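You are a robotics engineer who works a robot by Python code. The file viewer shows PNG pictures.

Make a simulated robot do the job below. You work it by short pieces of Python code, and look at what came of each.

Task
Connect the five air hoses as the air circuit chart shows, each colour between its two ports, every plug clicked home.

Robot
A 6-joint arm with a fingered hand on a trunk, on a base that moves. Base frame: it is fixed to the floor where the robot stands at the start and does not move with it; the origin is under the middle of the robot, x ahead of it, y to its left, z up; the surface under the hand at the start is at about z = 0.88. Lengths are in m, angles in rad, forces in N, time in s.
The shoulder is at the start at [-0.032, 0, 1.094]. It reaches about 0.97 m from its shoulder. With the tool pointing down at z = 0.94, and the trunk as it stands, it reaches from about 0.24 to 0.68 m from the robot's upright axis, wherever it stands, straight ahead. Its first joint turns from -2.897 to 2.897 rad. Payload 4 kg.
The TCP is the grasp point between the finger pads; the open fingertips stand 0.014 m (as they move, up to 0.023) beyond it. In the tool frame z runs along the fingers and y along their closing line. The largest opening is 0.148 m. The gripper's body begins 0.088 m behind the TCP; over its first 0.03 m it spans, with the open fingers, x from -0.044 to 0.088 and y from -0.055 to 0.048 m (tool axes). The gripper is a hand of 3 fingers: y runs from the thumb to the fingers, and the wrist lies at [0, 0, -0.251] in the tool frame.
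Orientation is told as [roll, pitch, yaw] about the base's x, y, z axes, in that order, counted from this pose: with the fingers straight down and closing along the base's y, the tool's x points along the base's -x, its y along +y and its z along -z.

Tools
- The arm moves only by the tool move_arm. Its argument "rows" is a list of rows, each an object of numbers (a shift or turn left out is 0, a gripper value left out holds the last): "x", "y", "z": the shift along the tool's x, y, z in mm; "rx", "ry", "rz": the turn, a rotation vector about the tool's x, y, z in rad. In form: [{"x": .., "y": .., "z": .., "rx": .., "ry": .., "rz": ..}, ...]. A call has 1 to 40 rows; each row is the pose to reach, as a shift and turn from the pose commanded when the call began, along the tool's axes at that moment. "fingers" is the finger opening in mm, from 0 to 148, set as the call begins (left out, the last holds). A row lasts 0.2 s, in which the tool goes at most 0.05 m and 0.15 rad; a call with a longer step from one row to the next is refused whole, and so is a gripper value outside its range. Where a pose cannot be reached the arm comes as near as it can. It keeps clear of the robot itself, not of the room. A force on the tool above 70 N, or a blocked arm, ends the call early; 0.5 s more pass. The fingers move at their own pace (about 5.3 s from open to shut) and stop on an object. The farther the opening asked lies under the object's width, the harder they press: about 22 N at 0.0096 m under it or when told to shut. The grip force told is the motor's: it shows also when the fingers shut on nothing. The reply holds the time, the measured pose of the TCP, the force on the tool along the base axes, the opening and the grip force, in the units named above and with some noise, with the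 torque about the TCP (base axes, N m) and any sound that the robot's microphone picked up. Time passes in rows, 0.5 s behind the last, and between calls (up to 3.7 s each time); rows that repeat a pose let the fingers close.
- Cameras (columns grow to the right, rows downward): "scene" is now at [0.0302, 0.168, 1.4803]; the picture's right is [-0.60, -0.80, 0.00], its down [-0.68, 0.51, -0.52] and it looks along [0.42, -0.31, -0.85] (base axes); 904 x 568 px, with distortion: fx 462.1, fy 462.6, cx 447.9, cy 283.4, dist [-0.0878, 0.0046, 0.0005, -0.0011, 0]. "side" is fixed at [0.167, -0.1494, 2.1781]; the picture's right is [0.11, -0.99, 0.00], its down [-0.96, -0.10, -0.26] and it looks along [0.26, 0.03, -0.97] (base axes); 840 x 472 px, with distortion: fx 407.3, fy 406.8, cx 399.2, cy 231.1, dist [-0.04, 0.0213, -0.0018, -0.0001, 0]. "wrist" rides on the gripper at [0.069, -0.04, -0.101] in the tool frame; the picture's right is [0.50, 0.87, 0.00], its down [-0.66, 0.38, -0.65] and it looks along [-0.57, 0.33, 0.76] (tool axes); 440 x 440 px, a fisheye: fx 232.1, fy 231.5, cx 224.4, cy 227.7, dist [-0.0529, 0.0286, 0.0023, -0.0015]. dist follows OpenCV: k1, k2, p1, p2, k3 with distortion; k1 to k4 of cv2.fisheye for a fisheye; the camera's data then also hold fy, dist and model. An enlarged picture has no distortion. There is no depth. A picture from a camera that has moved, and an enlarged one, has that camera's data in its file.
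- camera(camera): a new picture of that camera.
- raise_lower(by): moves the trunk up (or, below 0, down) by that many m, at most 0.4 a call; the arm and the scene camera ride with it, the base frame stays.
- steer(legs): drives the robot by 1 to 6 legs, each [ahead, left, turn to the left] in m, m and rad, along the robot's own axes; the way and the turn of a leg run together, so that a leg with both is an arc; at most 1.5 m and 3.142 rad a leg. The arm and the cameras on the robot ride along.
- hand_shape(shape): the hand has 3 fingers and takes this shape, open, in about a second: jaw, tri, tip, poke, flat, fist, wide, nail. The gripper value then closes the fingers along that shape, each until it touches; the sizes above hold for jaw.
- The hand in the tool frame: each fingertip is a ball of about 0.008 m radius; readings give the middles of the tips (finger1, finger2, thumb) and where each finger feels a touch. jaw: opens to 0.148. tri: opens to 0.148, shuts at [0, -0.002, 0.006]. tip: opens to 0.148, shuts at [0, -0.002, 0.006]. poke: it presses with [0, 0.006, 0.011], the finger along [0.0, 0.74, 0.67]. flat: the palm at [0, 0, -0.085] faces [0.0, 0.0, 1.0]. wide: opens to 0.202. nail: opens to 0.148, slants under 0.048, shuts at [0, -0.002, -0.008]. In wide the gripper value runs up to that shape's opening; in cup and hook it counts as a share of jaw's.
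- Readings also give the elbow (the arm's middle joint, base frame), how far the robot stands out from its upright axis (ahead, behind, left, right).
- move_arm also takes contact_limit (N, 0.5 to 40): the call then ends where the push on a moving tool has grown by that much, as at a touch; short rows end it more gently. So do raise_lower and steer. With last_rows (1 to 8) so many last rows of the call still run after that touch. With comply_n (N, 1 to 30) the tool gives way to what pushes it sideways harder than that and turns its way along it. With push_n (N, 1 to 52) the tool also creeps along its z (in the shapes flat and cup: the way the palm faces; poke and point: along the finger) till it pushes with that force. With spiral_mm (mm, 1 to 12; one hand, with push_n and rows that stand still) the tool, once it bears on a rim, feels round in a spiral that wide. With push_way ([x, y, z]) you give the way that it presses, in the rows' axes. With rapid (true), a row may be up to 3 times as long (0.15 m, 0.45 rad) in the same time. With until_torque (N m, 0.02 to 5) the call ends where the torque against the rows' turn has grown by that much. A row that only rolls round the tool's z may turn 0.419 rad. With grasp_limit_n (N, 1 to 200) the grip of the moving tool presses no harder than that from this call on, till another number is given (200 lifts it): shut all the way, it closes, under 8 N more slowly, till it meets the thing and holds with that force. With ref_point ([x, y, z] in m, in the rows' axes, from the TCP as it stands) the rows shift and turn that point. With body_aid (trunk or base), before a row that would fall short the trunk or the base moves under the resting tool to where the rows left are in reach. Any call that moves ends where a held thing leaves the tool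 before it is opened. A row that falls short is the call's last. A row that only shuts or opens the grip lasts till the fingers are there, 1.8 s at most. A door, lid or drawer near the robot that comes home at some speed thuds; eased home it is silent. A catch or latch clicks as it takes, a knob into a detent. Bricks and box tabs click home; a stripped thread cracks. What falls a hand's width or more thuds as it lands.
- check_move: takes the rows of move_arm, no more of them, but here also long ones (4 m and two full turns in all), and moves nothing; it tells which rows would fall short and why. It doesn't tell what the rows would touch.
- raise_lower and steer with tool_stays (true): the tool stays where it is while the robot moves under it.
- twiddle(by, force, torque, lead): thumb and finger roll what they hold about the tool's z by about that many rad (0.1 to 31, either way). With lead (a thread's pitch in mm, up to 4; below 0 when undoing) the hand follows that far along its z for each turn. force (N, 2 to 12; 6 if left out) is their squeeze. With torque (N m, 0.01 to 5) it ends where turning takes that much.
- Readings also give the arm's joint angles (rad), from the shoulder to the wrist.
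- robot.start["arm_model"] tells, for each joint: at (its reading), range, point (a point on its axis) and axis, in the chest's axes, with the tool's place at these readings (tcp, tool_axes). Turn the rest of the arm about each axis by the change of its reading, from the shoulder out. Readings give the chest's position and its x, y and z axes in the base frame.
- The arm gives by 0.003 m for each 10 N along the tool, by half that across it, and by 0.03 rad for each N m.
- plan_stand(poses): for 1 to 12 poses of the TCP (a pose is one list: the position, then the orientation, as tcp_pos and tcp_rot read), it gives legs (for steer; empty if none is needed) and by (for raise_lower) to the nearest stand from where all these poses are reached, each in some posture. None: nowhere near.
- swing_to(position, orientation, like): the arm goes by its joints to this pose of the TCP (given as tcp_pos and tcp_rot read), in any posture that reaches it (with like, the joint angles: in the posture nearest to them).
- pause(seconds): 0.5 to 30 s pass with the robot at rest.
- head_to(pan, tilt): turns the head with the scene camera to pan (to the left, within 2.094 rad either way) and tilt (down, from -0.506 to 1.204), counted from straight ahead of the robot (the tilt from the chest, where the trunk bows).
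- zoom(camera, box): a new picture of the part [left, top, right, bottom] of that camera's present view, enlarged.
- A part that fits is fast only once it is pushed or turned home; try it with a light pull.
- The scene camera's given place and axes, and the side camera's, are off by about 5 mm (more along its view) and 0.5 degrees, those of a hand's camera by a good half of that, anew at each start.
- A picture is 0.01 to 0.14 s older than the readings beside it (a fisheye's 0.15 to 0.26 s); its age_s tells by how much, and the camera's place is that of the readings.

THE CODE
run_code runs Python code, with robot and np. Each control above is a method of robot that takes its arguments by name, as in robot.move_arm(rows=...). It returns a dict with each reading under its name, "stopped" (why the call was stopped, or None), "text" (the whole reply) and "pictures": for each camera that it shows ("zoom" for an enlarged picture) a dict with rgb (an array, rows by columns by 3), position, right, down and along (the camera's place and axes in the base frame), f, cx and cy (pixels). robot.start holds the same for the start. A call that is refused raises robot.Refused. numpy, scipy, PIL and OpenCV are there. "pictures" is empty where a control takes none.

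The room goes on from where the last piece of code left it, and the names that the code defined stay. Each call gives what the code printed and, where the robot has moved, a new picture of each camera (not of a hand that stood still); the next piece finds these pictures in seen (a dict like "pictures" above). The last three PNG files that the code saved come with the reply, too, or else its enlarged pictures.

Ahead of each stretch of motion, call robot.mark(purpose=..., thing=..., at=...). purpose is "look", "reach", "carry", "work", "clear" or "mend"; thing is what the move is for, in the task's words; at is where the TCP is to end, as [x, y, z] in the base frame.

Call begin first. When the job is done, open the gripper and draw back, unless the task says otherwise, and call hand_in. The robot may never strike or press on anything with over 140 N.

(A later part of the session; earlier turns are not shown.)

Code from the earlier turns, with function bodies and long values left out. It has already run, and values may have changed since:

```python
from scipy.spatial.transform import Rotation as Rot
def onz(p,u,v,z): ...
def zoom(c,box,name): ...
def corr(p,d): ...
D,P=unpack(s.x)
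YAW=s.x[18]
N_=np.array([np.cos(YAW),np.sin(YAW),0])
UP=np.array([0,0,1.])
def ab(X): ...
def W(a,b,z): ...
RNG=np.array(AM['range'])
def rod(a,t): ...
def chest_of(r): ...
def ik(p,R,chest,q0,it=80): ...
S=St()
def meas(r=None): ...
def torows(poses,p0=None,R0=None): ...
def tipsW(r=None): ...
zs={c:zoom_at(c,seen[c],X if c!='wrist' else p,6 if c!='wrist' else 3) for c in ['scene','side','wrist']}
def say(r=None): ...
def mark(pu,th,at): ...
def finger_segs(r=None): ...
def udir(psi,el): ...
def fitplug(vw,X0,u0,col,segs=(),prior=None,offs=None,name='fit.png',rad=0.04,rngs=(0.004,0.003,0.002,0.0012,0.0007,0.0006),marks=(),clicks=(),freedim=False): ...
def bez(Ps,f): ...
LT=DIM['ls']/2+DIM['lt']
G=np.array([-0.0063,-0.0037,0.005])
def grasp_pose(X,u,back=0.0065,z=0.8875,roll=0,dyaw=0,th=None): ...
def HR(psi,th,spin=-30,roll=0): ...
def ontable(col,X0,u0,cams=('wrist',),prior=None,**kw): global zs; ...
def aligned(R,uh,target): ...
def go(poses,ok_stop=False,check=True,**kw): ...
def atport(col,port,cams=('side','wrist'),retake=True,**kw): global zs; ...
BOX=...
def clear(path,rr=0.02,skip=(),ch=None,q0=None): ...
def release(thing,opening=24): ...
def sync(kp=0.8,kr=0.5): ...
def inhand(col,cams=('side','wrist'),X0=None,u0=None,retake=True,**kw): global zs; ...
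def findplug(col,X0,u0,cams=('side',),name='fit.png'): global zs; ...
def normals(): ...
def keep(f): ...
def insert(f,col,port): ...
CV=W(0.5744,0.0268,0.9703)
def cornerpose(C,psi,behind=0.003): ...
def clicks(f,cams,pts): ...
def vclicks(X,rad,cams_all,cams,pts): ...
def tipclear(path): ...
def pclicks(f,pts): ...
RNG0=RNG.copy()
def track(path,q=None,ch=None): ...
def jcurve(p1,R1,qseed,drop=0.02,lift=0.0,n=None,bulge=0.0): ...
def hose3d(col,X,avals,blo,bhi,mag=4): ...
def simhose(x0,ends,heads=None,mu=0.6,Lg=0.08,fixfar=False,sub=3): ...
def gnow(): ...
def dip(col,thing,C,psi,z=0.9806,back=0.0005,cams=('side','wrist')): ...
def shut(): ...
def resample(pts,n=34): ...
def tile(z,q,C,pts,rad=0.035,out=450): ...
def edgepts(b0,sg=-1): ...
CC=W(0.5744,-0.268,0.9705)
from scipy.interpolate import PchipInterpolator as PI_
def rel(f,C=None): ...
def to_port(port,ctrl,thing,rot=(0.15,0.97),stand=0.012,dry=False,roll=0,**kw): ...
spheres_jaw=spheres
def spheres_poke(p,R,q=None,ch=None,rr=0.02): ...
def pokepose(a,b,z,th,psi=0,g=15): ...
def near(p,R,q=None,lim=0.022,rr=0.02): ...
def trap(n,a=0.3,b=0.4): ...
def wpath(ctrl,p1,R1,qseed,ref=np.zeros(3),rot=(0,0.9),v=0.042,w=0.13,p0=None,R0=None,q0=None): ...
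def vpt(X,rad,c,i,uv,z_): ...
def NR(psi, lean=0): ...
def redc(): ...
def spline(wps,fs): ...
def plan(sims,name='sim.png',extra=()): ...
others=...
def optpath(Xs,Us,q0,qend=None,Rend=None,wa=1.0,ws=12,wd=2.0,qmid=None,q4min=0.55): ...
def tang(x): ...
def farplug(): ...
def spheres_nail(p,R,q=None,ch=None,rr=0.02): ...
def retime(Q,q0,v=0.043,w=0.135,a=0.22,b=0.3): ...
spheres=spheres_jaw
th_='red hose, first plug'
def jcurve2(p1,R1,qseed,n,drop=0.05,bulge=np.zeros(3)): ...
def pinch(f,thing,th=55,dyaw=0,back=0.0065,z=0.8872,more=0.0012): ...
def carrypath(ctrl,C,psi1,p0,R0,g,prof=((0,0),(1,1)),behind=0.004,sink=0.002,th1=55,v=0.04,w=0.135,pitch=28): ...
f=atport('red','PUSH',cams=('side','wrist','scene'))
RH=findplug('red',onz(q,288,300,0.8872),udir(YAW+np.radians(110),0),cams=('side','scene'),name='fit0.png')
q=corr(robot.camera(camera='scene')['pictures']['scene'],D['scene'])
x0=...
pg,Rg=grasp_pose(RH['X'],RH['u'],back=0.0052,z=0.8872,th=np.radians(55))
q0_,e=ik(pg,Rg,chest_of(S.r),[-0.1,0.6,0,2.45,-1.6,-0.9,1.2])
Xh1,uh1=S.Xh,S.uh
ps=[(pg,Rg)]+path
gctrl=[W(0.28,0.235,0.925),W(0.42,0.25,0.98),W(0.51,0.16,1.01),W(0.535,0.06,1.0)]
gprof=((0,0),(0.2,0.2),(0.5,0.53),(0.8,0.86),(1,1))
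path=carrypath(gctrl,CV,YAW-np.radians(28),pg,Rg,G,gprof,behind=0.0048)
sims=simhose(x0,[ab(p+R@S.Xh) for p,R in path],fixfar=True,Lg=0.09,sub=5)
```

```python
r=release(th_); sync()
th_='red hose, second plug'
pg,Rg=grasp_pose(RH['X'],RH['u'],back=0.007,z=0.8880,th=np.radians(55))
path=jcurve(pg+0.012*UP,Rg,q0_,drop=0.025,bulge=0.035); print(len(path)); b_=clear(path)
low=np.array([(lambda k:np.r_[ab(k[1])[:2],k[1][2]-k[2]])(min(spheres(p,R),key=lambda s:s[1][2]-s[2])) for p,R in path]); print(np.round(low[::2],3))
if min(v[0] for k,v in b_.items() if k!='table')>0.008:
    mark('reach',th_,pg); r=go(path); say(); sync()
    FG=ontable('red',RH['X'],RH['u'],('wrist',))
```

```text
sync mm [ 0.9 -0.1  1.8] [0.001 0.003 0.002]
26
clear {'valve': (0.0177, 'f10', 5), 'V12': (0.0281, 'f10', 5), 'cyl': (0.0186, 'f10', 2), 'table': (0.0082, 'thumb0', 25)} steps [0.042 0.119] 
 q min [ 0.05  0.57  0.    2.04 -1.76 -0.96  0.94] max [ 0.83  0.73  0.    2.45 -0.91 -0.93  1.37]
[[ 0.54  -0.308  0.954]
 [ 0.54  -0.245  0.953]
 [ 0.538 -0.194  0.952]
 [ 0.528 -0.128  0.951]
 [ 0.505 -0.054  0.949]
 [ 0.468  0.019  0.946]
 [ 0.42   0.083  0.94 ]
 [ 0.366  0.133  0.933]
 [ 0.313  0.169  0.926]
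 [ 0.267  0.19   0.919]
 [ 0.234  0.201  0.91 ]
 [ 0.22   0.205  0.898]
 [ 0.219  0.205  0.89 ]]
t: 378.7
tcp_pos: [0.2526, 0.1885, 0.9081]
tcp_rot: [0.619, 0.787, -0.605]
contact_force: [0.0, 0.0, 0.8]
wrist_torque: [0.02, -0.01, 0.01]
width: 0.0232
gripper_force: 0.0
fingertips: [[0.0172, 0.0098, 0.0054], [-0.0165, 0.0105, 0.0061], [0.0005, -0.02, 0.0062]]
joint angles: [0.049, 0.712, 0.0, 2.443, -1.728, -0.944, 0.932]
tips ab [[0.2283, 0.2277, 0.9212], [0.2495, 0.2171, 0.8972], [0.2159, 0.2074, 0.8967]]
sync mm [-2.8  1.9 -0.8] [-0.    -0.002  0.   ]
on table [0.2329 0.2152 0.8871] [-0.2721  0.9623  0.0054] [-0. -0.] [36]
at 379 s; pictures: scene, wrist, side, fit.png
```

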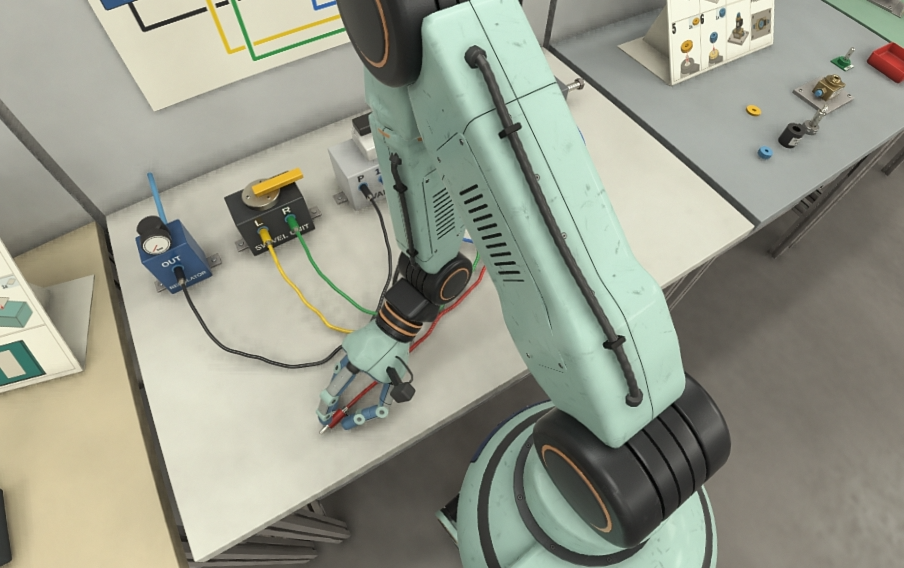

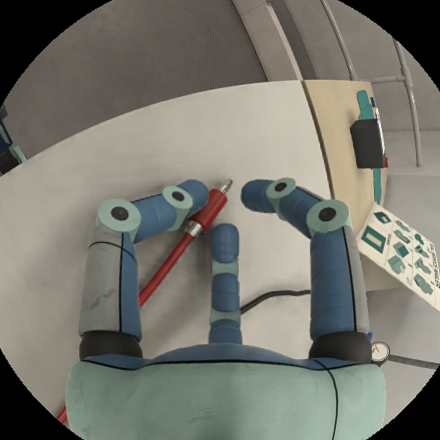

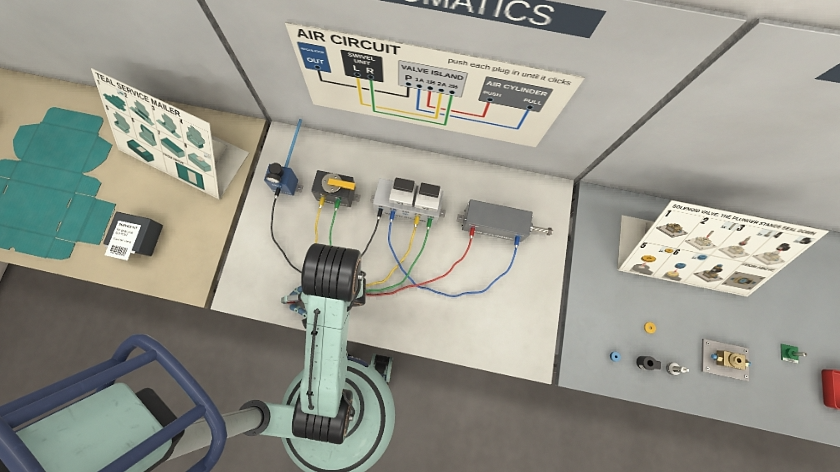

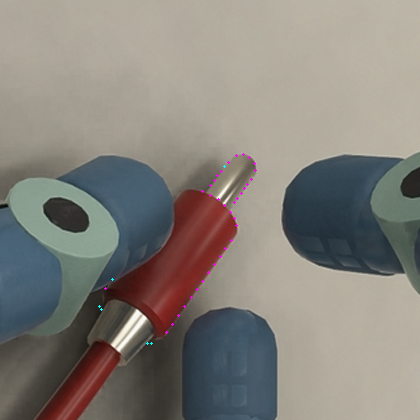

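```python
def carry3(ctrl,C,psi1,p0,R0,g,prof,behind=0.0045,sink=0.002,v=0.038,w=0.13):
    R1=HR(psi1,55,0); m1=C-behind*udir(psi1,0)+(0.008-sink)*UP; m0=p0+R0@g; cp=[m0]+list(ctrl)+[m1+0.008*UP]
    fs=np.linspace(0,1,300); pts=np.array([bez(cp,f) for f in fs]); s_=np.r_[0,np.cumsum(np.linalg.norm(np.diff(pts,axis=0),axis=1))]
    wv=Rot.from_matrix(R0.T@R1).as_rotvec(); pr=np.array(prof,float); pf=PI_(pr[:,0],pr[:,1]); pit=PI_([0.85,0.89,0.91,0.94,0.985,1.05,1.2],[0,0,10,22,30,36,37])
    def up(R,a): ax=np.cross(R[:,2],UP); return rod(ax/np.linalg.norm(ax),np.radians(float(a)))@R
    def pose(f):
        m=bez(cp,f); R=up(R0@Rot.from_rotvec(wv*float(pf(np.interp(f,fs,s_)/s_[-1]))).as_matrix(),pit(m[2])); return m-R@g,R
    ps=[pose(f) for f in fs]; c=np.r_[0,np.cumsum([((np.linalg.norm(x[0]-y[0])/v)**4+(Rot.from_matrix(x[1].T@y[1]).magnitude()/w)**4)**0.25 for x,y in zip(ps[:-1],ps[1:])])]
    for n in range(8,35):
        t=trap(n,0.22,0.35)
        if np.diff(np.r_[0,t]).max()*c[-1]<1.03: break
    out=[pose(np.interp(x*c[-1],c,fs)) for x in t[:-1]]
    for h,k in ((0.004,1),(0.0,0.92),(-0.0005,0.70),(-0.0005,0.45),(-0.0003,0.2),(0,0)): R=up(R1,29.5*k); out.append((m1+h*UP-R@g,R))
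    return out
FG={'X':0.5*(FG['X']+RH['X']),'u':FG['u']}
pg,Rg=grasp_pose(FG['X'],FG['u'],back=0.0052,z=0.8865,th=np.radians(55))
gctrl=[W(0.25,0.21,0.96),W(0.36,0.225,1.05),W(0.50,0.17,1.04),W(0.545,0.06,1.01)]
gprof=((0,0),(0.2,0.07),(0.5,0.34),(0.8,0.76),(1,1))
path=carry3(gctrl,CV,YAW-np.radians(29),pg,Rg,G,gprof); print(len(path))
RNG[3,1]=3.0; clear(path,rr=0.015); RNG[:]=RNG0
S.uh=Rg.T@(RH['u']*[1,1,0]); S.Xh=G+0.006*S.uh-0.0017*(Rg.T@UP); tipclear(path)
sims=simhose(x0,[ab(p+R@S.Xh) for p,R in path],fixfar=True,Lg=0.09,sub=5); plan(sims[1::2],extra=others)
for x,(p,R) in list(zip(sims,path))[1::2]: d=ab(tang(x)); u=ab(R@S.uh); print(np.round(x[0],3),'yaw',round(np.degrees(np.arctan2(d[1],d[0]))),round(np.degrees(np.arctan2(u[1],u[0]))),'pitch',round(np.degrees(np.arcsin(d[2]))),round(np.degrees(np.arcsin(u[2]))))
print(robot.check_move(rows=torows([(pg,Rg)]+path))['text'])
```

```text
34
clear {'swivel': (0.0206, 'thumb2', 28), 'valve': (0.0021, 'f20', 30), 'table': (-0.0014, 'thumb0', 0)} steps [0.031 0.129] 
 q min [-0.3   0.58  0.    2.12 -1.82 -1.8   0.63] max [ 0.26  0.86  0.    2.53  1.09 -0.75  1.08]
plug clearance mm [np.float64(-0.7), np.float64(5.6), np.float64(11.1), np.float64(18.1), np.float64(30.7), np.float64(47.3), np.float64(69.0), np.float64(87.3), np.float64(100.6), np.float64(110.3), np.float64(117.5), np.float64(122.9), np.float64(126.5), np.float64(127.5), np.float64(111.9), np.float64(97.8), np.float64(85.0), np.float64(73.2), np.float64(61.4), np.float64(49.8), np.float64(43.2), np.float64(40.7), np.float64(42.2), np.float64(31.2), np.float64(21.5), np.float64(14.0), np.float64(9.2), np.float64(7.0), np.float64(4.4), np.float64(3.7), np.float64(3.9), np.float64(1.4), np.float64(-1.0), np.float64(-2.7)]
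[0.235 0.217 0.893] yaw 107 106 pitch 9 1
[0.241 0.217 0.908] yaw 105 105 pitch 17 9
[0.262 0.217 0.94 ] yaw 99 101 pitch 27 22
[0.311 0.213 0.981] yaw 90 91 pitch 39 29
[0.358 0.203 1.005] yaw 81 77 pitch 47 32
[0.402 0.187 1.018] yaw 70 63 pitch 53 34
[0.44  0.168 1.023] yaw 57 48 pitch 57 34
[0.47  0.148 1.024] yaw 45 33 pitch 59 34
[0.498 0.126 1.022] yaw 31 19 pitch 60 34
[0.524 0.1   1.017] yaw 16 4 pitch 60 34
[0.546 0.071 1.008] yaw 2 -10 pitch 58 33
[0.562 0.047 0.998] yaw -7 -20 pitch 55 31
[0.572 0.032 0.99 ] yaw -12 -26 pitch 52 30
[0.575 0.026 0.986] yaw -14 -29 pitch 51 30
[0.576 0.026 0.978] yaw -19 -29 pitch 52 27
[0.576 0.026 0.976] yaw -20 -29 pitch 51 13
[0.576 0.026 0.975] yaw -21 -29 pitch 51 0
every row is in reach
fingertips at the last pose, as now bent (base frame): [[0.586, -0.039, 0.997], [0.562, -0.044, 0.973], [0.581, -0.015, 0.972]]
at 379 s; pictures: scene, wrist, side, sim.png
```

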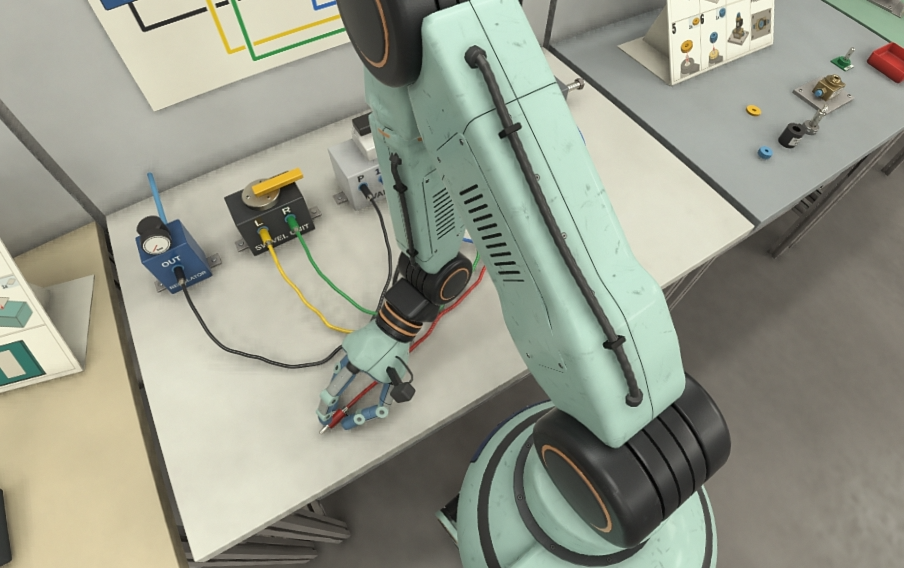

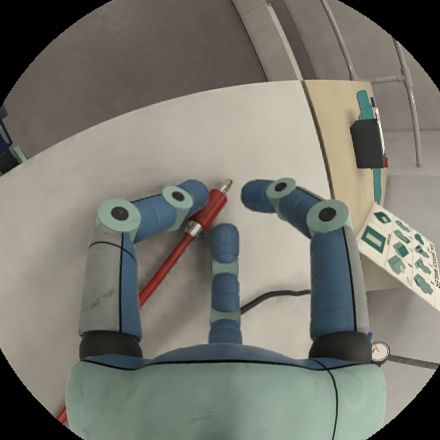

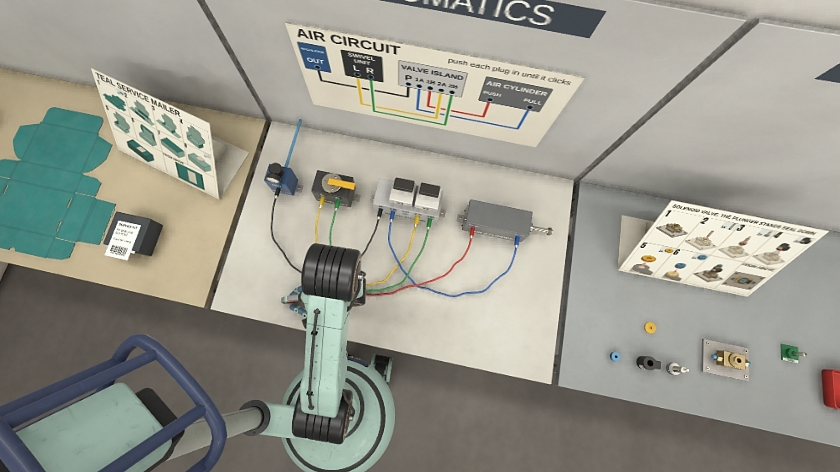

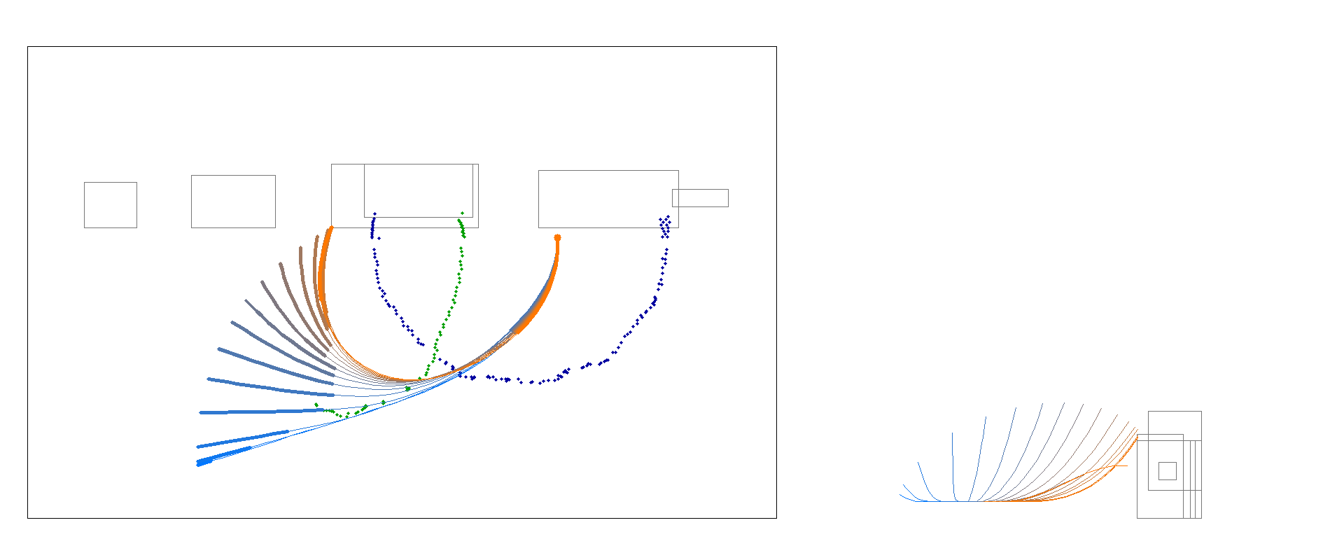

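```python
pinch(FG,th_,55,0,back=0.0052); normals()
path=carry3(gctrl,CV,YAW-np.radians(29),S.p,S.R,gnow(),gprof)
mark('carry',th_,path[-1][0]); r=go(path); say(); normals(); S.C=CV
f=inhand('red',('side','wrist'),X0=CV+0.008*UP+0.002*udir(YAW-0.5,0),u0=udir(YAW-np.radians(28),0.15),marks=[CV]); rel(f); print(ab(S.p))
```

```text
down [-2.4, -0.6, 12.4] [[0.2315, 0.226, 0.9111], [0.252, 0.2151, 0.8883], [0.2218, 0.2052, 0.8893]]
t: 381.1
tcp_pos: [0.2553, 0.1859, 0.8963]
tcp_rot: [0.62, 0.793, -0.605]
contact_force: [-2.0, -2.9, 7.6]
mean force: [-1.87, -1.4, 8.91]
wrist_torque: [-0.03, 0.1, 0.06]
width: 0.0144
gripper_force: 3.0
fingertips: [[0.0093, 0.006, 0.004], [-0.0115, 0.0087, 0.0062], [0.0004, -0.0126, 0.0052]]
touch: [-, [-0.01, 0.0035, 0.0073], [-0.004, -0.0122, 0.0111]]
joint angles: [0.054, 0.75, 0.0, 2.421, -1.726, -0.946, 0.918]
tips ab [[0.2336, 0.2196, 0.9031], [0.2479, 0.2157, 0.8881], [0.2247, 0.208, 0.8885]]
contact elevations [None, -18, -59] AB dist 0.0244 C r 0.0111
t: 388.4
tcp_pos: [0.5713, -0.0276, 0.9835]
tcp_rot: [0.621, 0.786, -2.96]
contact_force: [-1.5, -0.4, 1.6]
wrist_torque: [-0.02, -0.03, -0.04]
width: 0.0134
gripper_force: 3.1
fingertips: [[0.0099, 0.0062, 0.0038], [-0.0124, 0.0083, 0.0069], [0.0006, -0.0151, 0.0061]]
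touch: [[0.0054, 0.003, 0.0102], [-0.0099, 0.0037, 0.008], [-0.0017, -0.0087, 0.0045]]
joint angles: [-0.213, 0.583, 0.0, 2.103, 1.096, -0.752, 0.623]
tips ab [[0.5796, 0.0239, 0.9909], [0.5663, 0.0165, 0.9742], [0.5786, 0.0403, 0.9742]]
contact elevations [-75, -8, 16] AB dist 0.0268 C r 0.0117
plug [0.5796 0.0245 0.9784] u [ 0.9247 -0.3807 -0.0002] tip [0.6075 0.0131 0.9784] ahead of pinch 8.1 above 4.2 off [ 0.0012 -0.0015  0.0001 -0.    ] [21, 22] | hand [0.0012 0.0005 0.0108] [0.5532 0.1834 0.8126]
  C along/left/up mm [ 0.2 -0.6 12.5]
  A along/left/up mm [ -9.2 -12.5  -4.2]
  B along/left/up mm [-7.  14.1 -4.2]
  apex along/left/up mm [-5.7  0.1 -8.1]
[0.5698 0.0306 0.9843]
at 389 s; pictures: scene, wrist, side, fit.png
```

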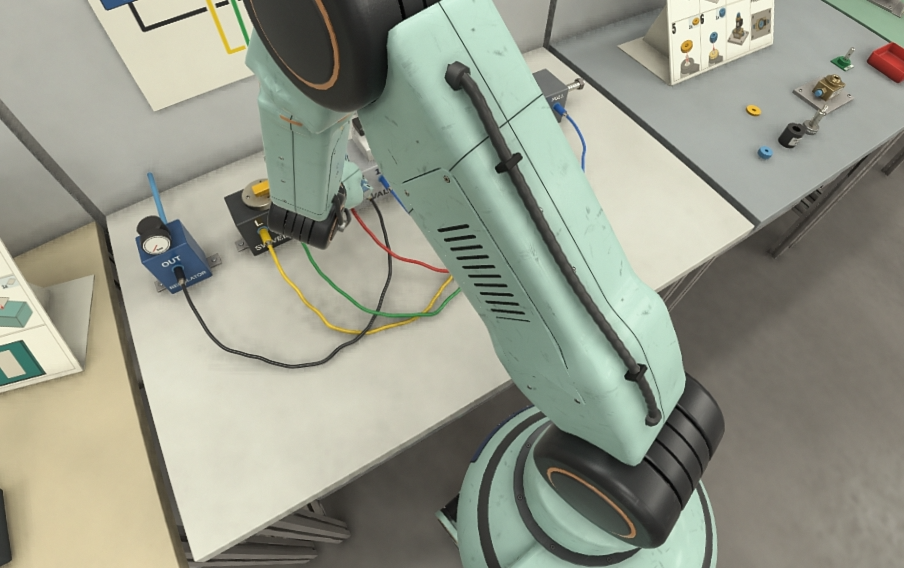

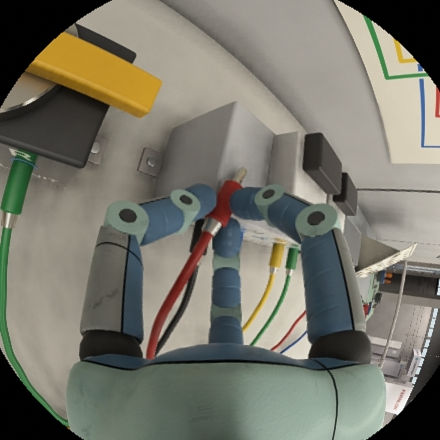

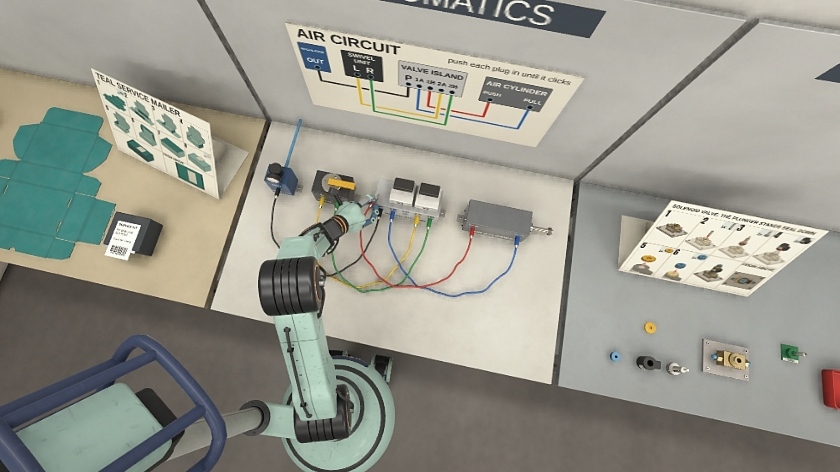

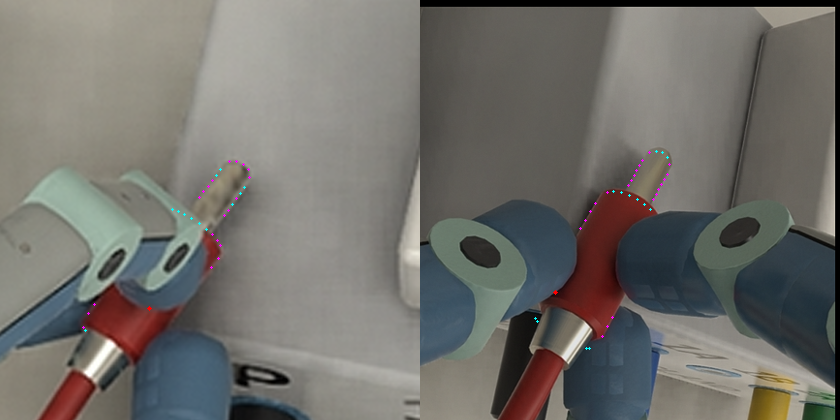

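```python
f=dip('red',th_,CV,YAW-np.radians(29),z=0.9806,back=0.0003)
```

```text
t: 389.7
tcp_pos: [0.5711, -0.0278, 0.981]
tcp_rot: [0.623, 0.791, -2.961]
contact_force: [-1.0, 0.6, 3.1]
wrist_torque: [-0.05, -0.03, 0.01]
width: 0.0182
gripper_force: 0.0
fingertips: [[0.0127, 0.0075, 0.0052], [-0.0144, 0.0093, 0.0057], [0.0003, -0.0167, 0.0061]]
touch: [[0.0118, 0.0045, 0.0123], -, -]
joint angles: [-0.213, 0.593, 0.0, 2.103, 1.087, -0.759, 0.637]
tips ab [[0.582, 0.0225, 0.9901], [0.5638, 0.0154, 0.9713], [0.5785, 0.0414, 0.9709]]
contact elevations [-50, None, None] AB dist 0.0299 C r 0.0147
plug [0.5819 0.0236 0.9776] u [ 0.9513 -0.3083  0.001 ] tip [0.6105 0.0143 0.9776] ahead of pinch 11.7 above 6.4 off [ 0.0008 -0.0008  0.0001  0.    ] [23, 34] | hand [0.0038 0.0014 0.0118] [0.5837 0.1103 0.8044]
  C along/left/up mm [ 0.5 -1.  12.6]
  A along/left/up mm [-14.7 -13.3  -6.2]
  B along/left/up mm [-8.7 15.9 -6.7]
  apex along/left/up mm [-8.1  0.8 -7.2]
at 390 s; pictures: scene, wrist, side, fit.png
```

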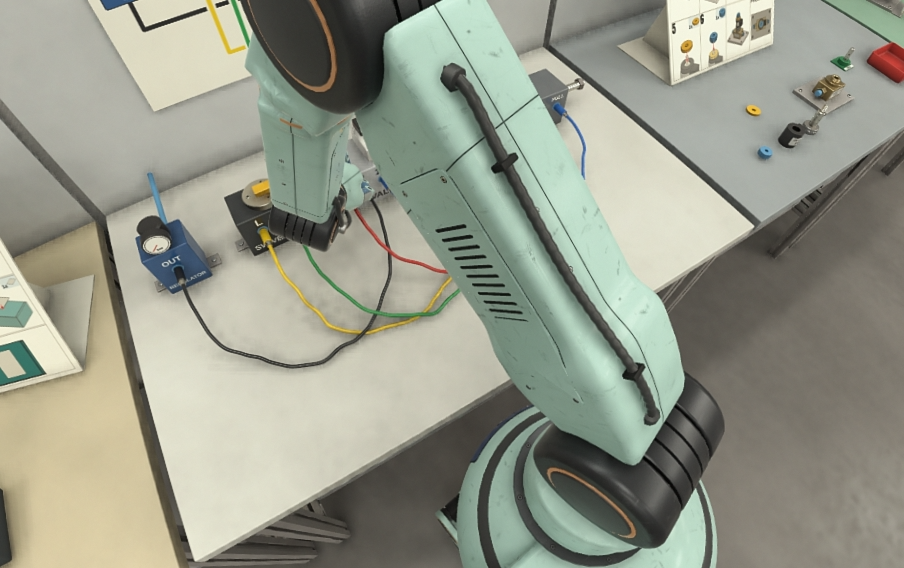

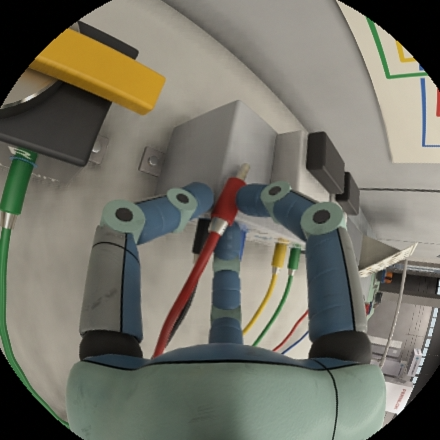

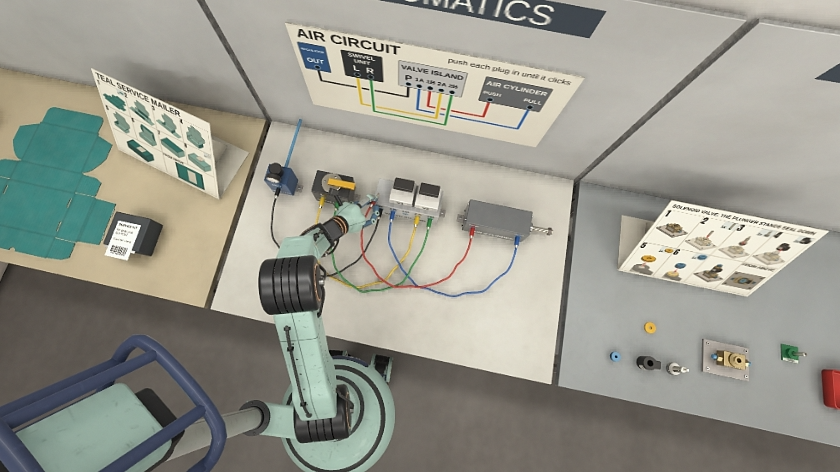

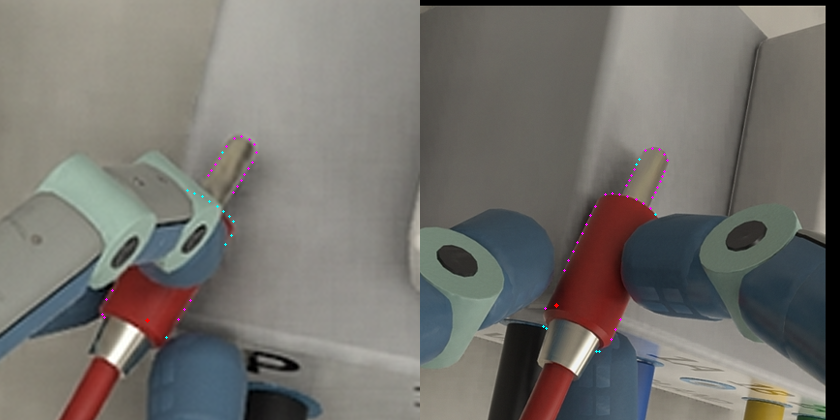

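```python
Cc=tipsW()[0]; path=[]
for k in (0.5,1,1,1,1):
    Rz=rod(UP,np.radians(7*k)); path.append((Cc+Rz@(S.p-Cc)-0.0007*UP,Rz@S.R))
r=go(path[:2],check=False); r=go([(S.p,S.R)]*4,fingers=0,grasp_limit_n=12,check=False); say(); normals()
f=inhand('red',('side','wrist'),X0=f['X'],u0=f['u'],marks=[CV]); rel(f)
```

```text
t: 392.4
tcp_pos: [0.5705, -0.0288, 0.9806]
tcp_rot: [0.618, 0.789, -2.841]
contact_force: [-2.0, -0.6, 3.8]
mean force: [-1.5, -0.32, 2.55]
wrist_torque: [-0.06, -0.04, -0.02]
width: 0.0134
gripper_force: 12.0
fingertips: [[0.0143, 0.0076, 0.0049], [-0.0124, 0.0082, 0.0036], [-0.0004, -0.009, 0.0051]]
touch: [[0.0124, 0.005, 0.0117], [-0.0068, 0.0072, 0.0055], [0.0004, -0.0034, 0.006]]
joint angles: [-0.168, 0.571, 0.0, 2.162, 0.866, -0.728, 0.731]
tips ab [[0.5831, 0.0233, 0.991], [0.5647, 0.0158, 0.9731], [0.5747, 0.0343, 0.9737]]
contact elevations [-57, 24, 24] AB dist 0.021 C r 0.0162
plug [0.5813 0.0232 0.9787] u [ 0.9892 -0.1065  0.1007] tip [0.611  0.02   0.9818] ahead of pinch 12.2 above 4.1 off [ 0.0019 -0.0018  0.0001  0.    ] [21, 14] | hand [0.0044 0.0028 0.0106] [0.6843 0.0771 0.7251]
  C along/left/up mm [ 3.   0.3 12. ]
  A along/left/up mm [-16.2  -9.1  -4.1]
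  B along/left/up mm [-8.2 10.4 -4.2]
  apex along/left/up mm [-8.   2.9 -7.7]
at 392 s; pictures: scene, wrist, side, fit.png
```

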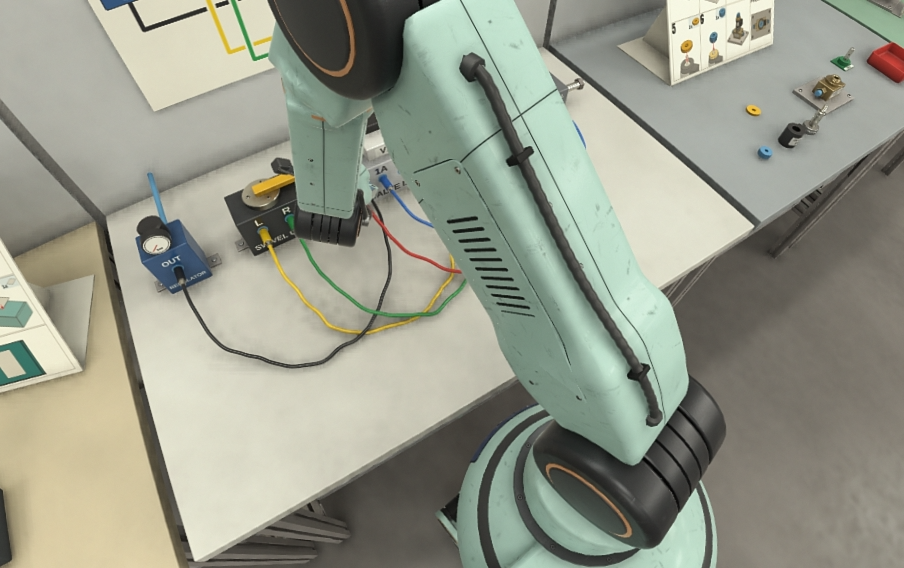

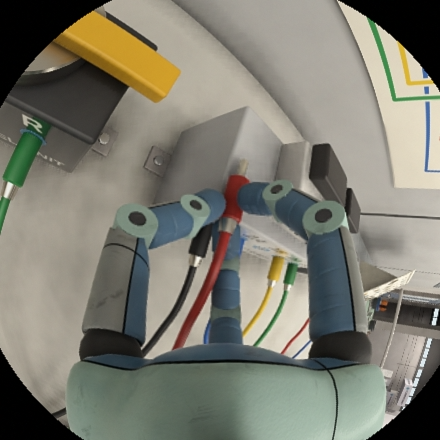

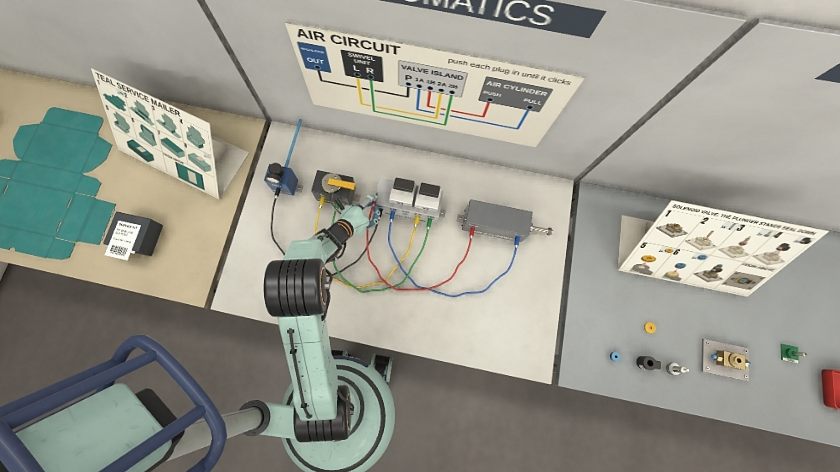

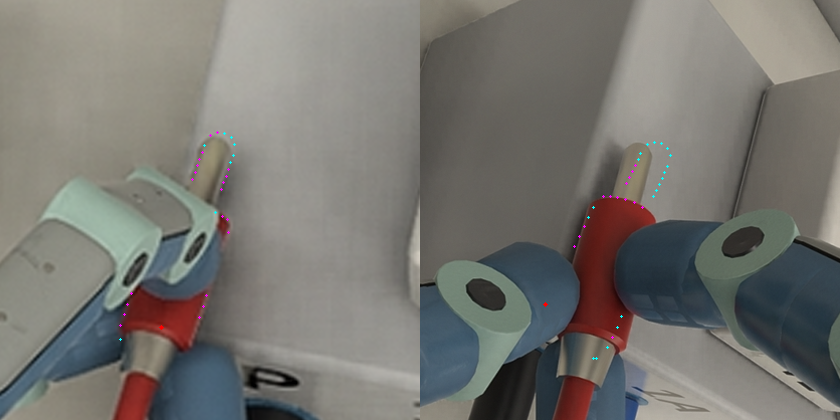

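```python
uf=udir(YAW-np.radians(12),0); mark('carry',th_,P['1B']-0.05*N_)
r=go([(S.p+a*uf+h*UP,S.R) for a,h in ((0.001,0.0012),(0.003,0.003),(0.005,0.0055),(0.006,0.009))],check=False); say(); normals()
p,R=meas(); f=inhand('red',('side','wrist'),X0=p+R@np.array([0.002,0.002,0.012]),u0=R@np.array([0.47,0.02,0.882]),marks=[CV]); rel(f)
```

```text
t: 393.7
tcp_pos: [0.5768, -0.0315, 0.9863]
tcp_rot: [0.615, 0.786, -2.843]
contact_force: [-0.6, 0.5, 0.0]
wrist_torque: [-0.04, -0.02, 0.0]
width: 0.0132
gripper_force: 8.0
fingertips: [[0.013, 0.0079, 0.0047], [-0.0124, 0.0082, 0.0036], [-0.0004, -0.009, 0.0051]]
touch: [[0.0097, 0.005, 0.0085], [-0.0085, 0.0059, 0.0054], [-0.0005, -0.0037, 0.0047]]
joint angles: [-0.157, 0.559, 0.0, 2.145, 0.88, -0.702, 0.698]
tips ab [[0.5886, 0.0206, 0.996], [0.5712, 0.0138, 0.9788], [0.5812, 0.0323, 0.9794]]
contact elevations [-79, 9, 26] AB dist 0.021 C r 0.0152
plug [0.5902 0.0196 0.9835] u [ 0.9888 -0.1466 -0.0291] tip [0.62   0.0152 0.9827] ahead of pinch 14.2 above 4.9 off [ 0.0005 -0.0003  0.0001  0.    ] [14, 16] | hand [0.0049 0.0037 0.0134] [0.5835 0.0623 0.8097]
  C along/left/up mm [-2.1  0.8 12.4]
  A along/left/up mm [-17.8  -8.6  -5.3]
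  B along/left/up mm [-10.6  11.2  -4.4]
  apex along/left/up mm [-16.3   4.8 -13.7]
at 394 s; pictures: scene, wrist, side, fit.png
```

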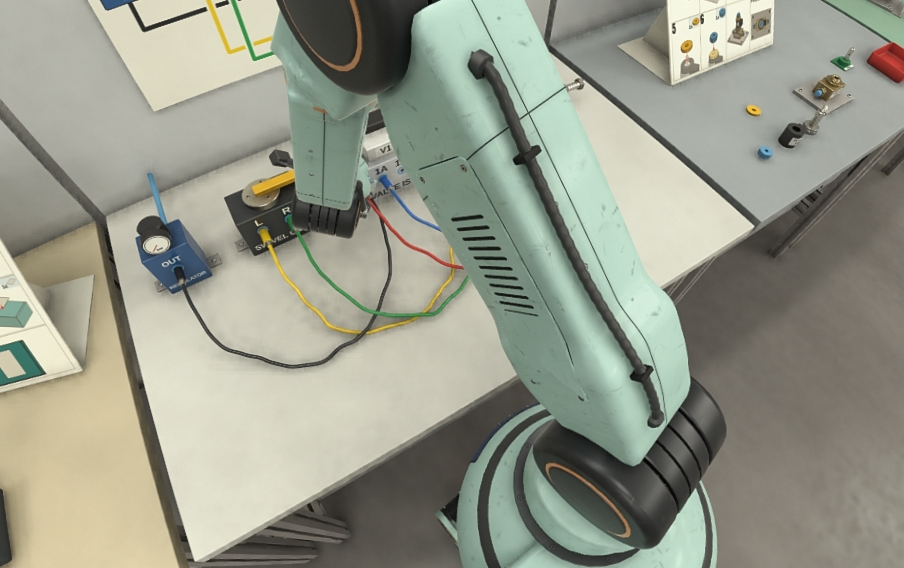

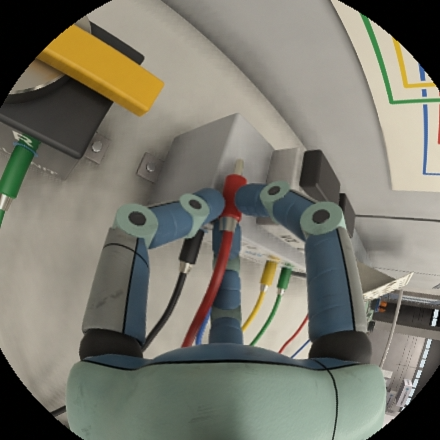

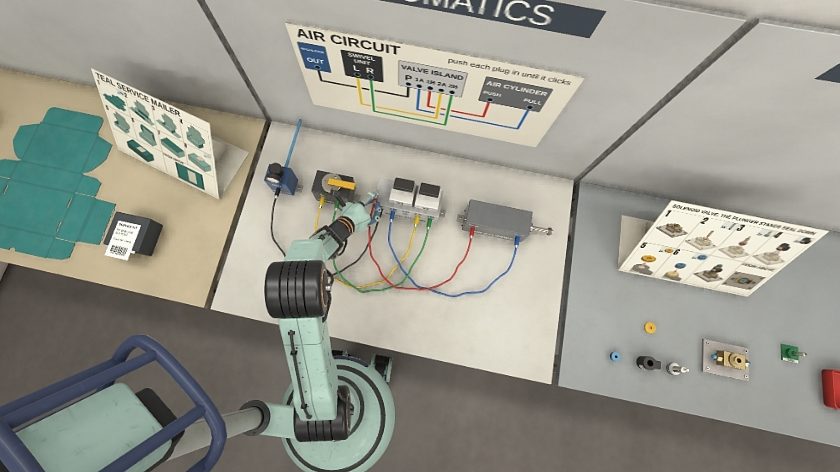

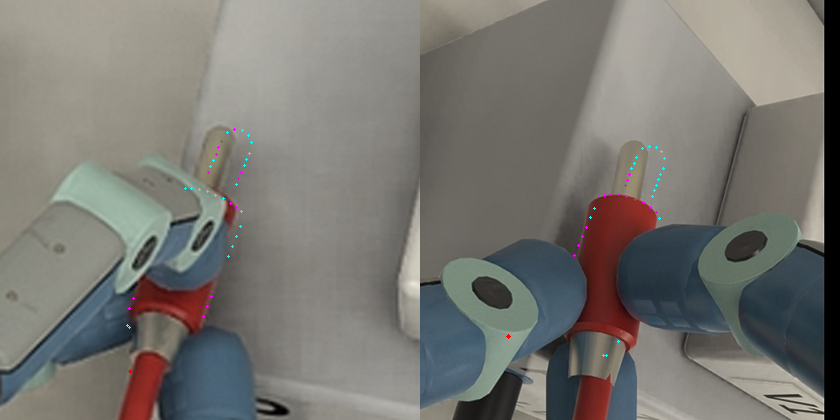

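```python
Y=clicks(f,('side','wrist'),[((222,127),(633,142)),((163,320),(603,335))]); u_=Y[0]-Y[1]; print(np.linalg.norm(u_)); u_/=np.linalg.norm(u_); print(ab(u_))
f=inhand('red',('side','wrist'),X0=Y[0]-LT*u_,u0=u_,marks=[CV]); rel(f)
def neigh(p,R,ft):
    obs=[]
    for nm,sg in (('1A',-0.0),('2A',0.0)):
        for s in np.arange(0,0.12,0.003): obs.append((nm,P[nm]-s*N_-(max(0,s-0.036)**2)*3.2*UP,0.0068 if s<0.028 else 0.005 if s<0.036 else 0.003))
    out={}
    for k,nm in enumerate(('f1','f2','thumb')):
        rr=np.linalg.norm(ft[k][:2]); sp=[s for s in spheres_jaw(p,R,rr=rr) if s[0][:-1]==nm]
        for a,b in zip(sp[:-1],sp[1:]):
            for t in np.linspace(0,1,6):
                c=a[1]+(b[1]-a[1])*t; r_=a[2]+(b[2]-a[2])*t
                for on,oc,orad in obs: out[on]=min(out.get(on,1),np.linalg.norm(c-oc)-r_-orad)
    return {k:round(float(v)*1e3,1) for k,v in out.items()}
for roll in (0,10,15,20,25,30):
    Ri=rod(N_,np.radians(roll))@aligned(HR(YAW,60,0),S.uh,N_); print(roll,ab(Ri[:,2]),[neigh(P['1B']+d*N_-Ri@(S.Xh+LT*S.uh),Ri,np.array(S.r['fingertips'])) for d in (-0.014,0.018)])
```

```text
[0.6208 0.0187 0.9798] [0.0008 0.0008]
[0.578  0.0202 0.9883] [0.0001 0.0001]
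0.04363397854103783
[ 0.98   -0.0346 -0.196 ]
plug [0.5906 0.0211 0.9826] u [ 0.9805 -0.0738  0.182 ] tip [0.6201 0.0189 0.9881] ahead of pinch 14.9 above 0.8 off [ 0.0013 -0.0016  0.      0.    ] [17, 10] | hand [0.0049 0.0019 0.0137] [0.7474 0.0826 0.6592]
  C along/left/up mm [ 0.6 -0.6 13.5]
  A along/left/up mm [-19.1  -8.8  -0.4]
  B along/left/up mm [-10.6  10.4  -1.3]
  apex along/left/up mm [-18.5   4.5  -9.1]
0 [ 0.6592 -0.2407 -0.7124] [{'1A': 0.9, '2A': 15.0}, {'1A': -2.6, '2A': 12.8}]
10 [ 0.6592 -0.1133 -0.7434] [{'1A': 6.3, '2A': 13.4}, {'1A': 2.2, '2A': 10.2}]
15 [ 0.6592 -0.0481 -0.7504] [{'1A': 8.4, '2A': 12.4}, {'1A': 4.2, '2A': 8.6}]
20 [ 0.6592  0.0175 -0.7517] [{'1A': 10.7, '2A': 11.5}, {'1A': 6.3, '2A': 7.0}]
25 [ 0.6592  0.0829 -0.7474] [{'1A': 13.1, '2A': 10.3}, {'1A': 8.4, '2A': 5.2}]
30 [ 0.6592  0.1478 -0.7373] [{'1A': 15.1, '2A': 9.2}, {'1A': 10.4, '2A': 3.5}]
at 394 s; pictures: fit.png
```

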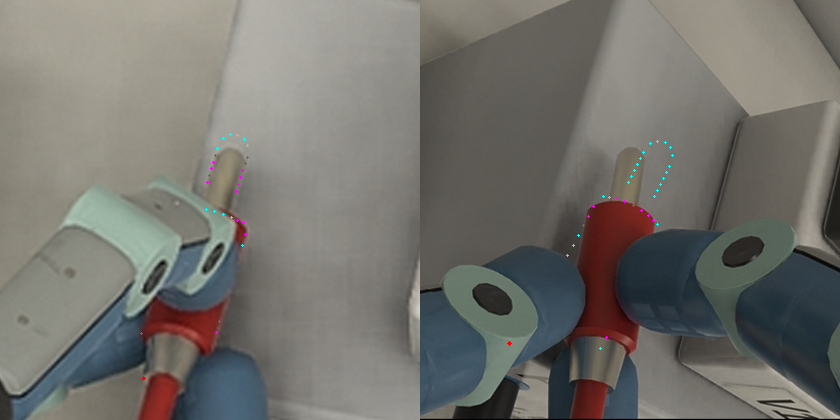

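```python
f=fitplug([corr(zs[c],D[c]) for c in zs],Y[0]-LT*u_,u_,'red',finger_segs(),None,offs=[0.0003,0.0002]); print(ab(f['X']),ab(f['u']),f['n'],f['off']); rel(f); keep(f)
for roll in (0,10,15,20,25,30):
    Ri=rod(N_,np.radians(roll))@aligned(HR(YAW,60,0),S.uh,N_); print(roll,ab(Ri[:,2]),[neigh(P['1B']+d*N_-Ri@(S.Xh+LT*S.uh),Ri,np.array(S.r['fingertips'])) for d in (-0.014,0.018)])
```

```text
[0.5907 0.0193 0.9848] [ 0.9735 -0.0682 -0.2182] [18, 29] [-0.     -0.0002 -0.      0.0001]
  C along/left/up mm [-4.6  1.2 10.4]
  A along/left/up mm [-17.3  -6.9 -10.1]
  B along/left/up mm [-8.9 12.2 -7.6]
  apex along/left/up mm [-13.2   6.3 -17.9]
hand [0.0061 0.0044 0.0131] [ 0.4612 -0.0852  0.8832]
0 [ 0.8832 -0.274  -0.3806] [{'1A': -10.7, '2A': 9.2}, {'1A': -6.2, '2A': 7.3}]
10 [ 0.8832 -0.2038 -0.4224] [{'1A': -8.3, '2A': 9.9}, {'1A': -11.6, '2A': 9.6}]
15 [ 0.8832 -0.1662 -0.4386] [{'1A': -5.3, '2A': 10.7}, {'1A': -9.3, '2A': 11.0}]
20 [ 0.8832 -0.1273 -0.4514] [{'1A': -2.9, '2A': 11.7}, {'1A': -6.0, '2A': 12.5}]
25 [ 0.8832 -0.0875 -0.4608] [{'1A': -0.1, '2A': 12.9}, {'1A': -3.5, '2A': 13.9}]
30 [ 0.8832 -0.047  -0.4666] [{'1A': 2.6, '2A': 14.3}, {'1A': -1.3, '2A': 14.9}]
at 394 s; pictures: fit.png
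```

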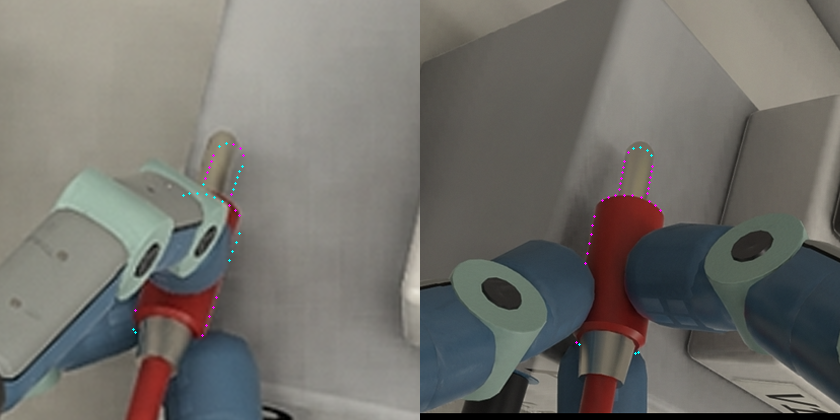

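```python
S.Xh=np.array([0.0050,0.0034,0.0140]); S.uh=np.array([0.49,-0.085,0.867]); S.uh/=np.linalg.norm(S.uh); BOX['V12']=((0.58,-0.175,0.96),(0.666,-0.02,1.013)); sync()
ctrl=[S.p+0.012*UP-0.06*N_,W(0.495,-0.04,1.0),W(0.505,-0.08,0.99)]
path=to_port('1B',ctrl,th_,rot=(0.1,0.85),stand=0.016,roll=35,dry=True,v=0.035); print([neigh(p,R,np.array(S.r['fingertips'])) for p,R in path[-6:]])
if tipclear(path)>3:
    to_port('1B',ctrl,th_,rot=(0.1,0.85),stand=0.016,roll=35,v=0.035); normals()
    f=atport('red','1B',cams=('side','wrist'))
```

```text
sync mm [ 2.6 -2.2 -2.6] [ 0.    -0.005  0.002]
clear {'valve': (0.0033, 'f20', 0), 'V12': (0.0289, 'f20', 0), 'table': (0.0297, 'f22', 11)} steps [0.027 0.105] 
 q min [-0.16  0.45  0.    2.17 -0.24 -1.1   0.72] max [ 0.33  0.68  0.    2.49  0.87 -0.71  1.77]
[{'1A': 24.6, '2A': 31.6}, {'1A': 15.9, '2A': 20.9}, {'1A': 10.1, '2A': 16.5}, {'1A': 8.1, '2A': 15.1}, {'1A': 7.6, '2A': 14.8}, {'1A': 7.6, '2A': 14.8}]
plug clearance mm [np.float64(5.2), np.float64(8.3), np.float64(12.1), np.float64(16.4), np.float64(24.7), np.float64(29.2), np.float64(32.5), np.float64(30.0), np.float64(21.9), np.float64(15.7), np.float64(13.1), np.float64(12.7)]
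t: 397.0
tcp_pos: [0.5052, -0.125, 0.9395]
tcp_rot: [-0.294, 1.027, 2.705]
contact_force: [-0.7, -0.2, 0.9]
wrist_torque: [0.0, -0.02, 0.01]
width: 0.0123
gripper_force: 8.4
fingertips: [[0.013, 0.0079, 0.0047], [-0.012, 0.0075, 0.0047], [-0.0004, -0.009, 0.0051]]
touch: [[0.0081, 0.0062, 0.0073], [-0.007, 0.0054, 0.0052], [0.0006, -0.0036, 0.0068]]
joint angles: [0.328, 0.681, 0.0, 2.405, -0.244, -1.079, 1.768]
tips ab [[0.5249, -0.0844, 0.9471], [0.5127, -0.0797, 0.9258], [0.5201, -0.0654, 0.938]]
sync mm [ 1.1 -0.3  1.5] [ 0.002  0.002 -0.001]
contact elevations [-64, 53, -8] AB dist 0.0202 C r 0.0152
side ring offset mm [ 0.48 -0.09  0.22] 53
wrist ring offset mm [-0.66  1.31 -0.09] 60
tip-port mm [-14.   -0.3   2.1] u [ 0.9985 -0.0093  0.054 ] sd [0.0002 0.0001 0.0004 0.0042 0.01  ] [36, 30] off [-0.0001 -0.      0.0001  0.    ]
at 397 s; pictures: scene, wrist, side, fit.png
```

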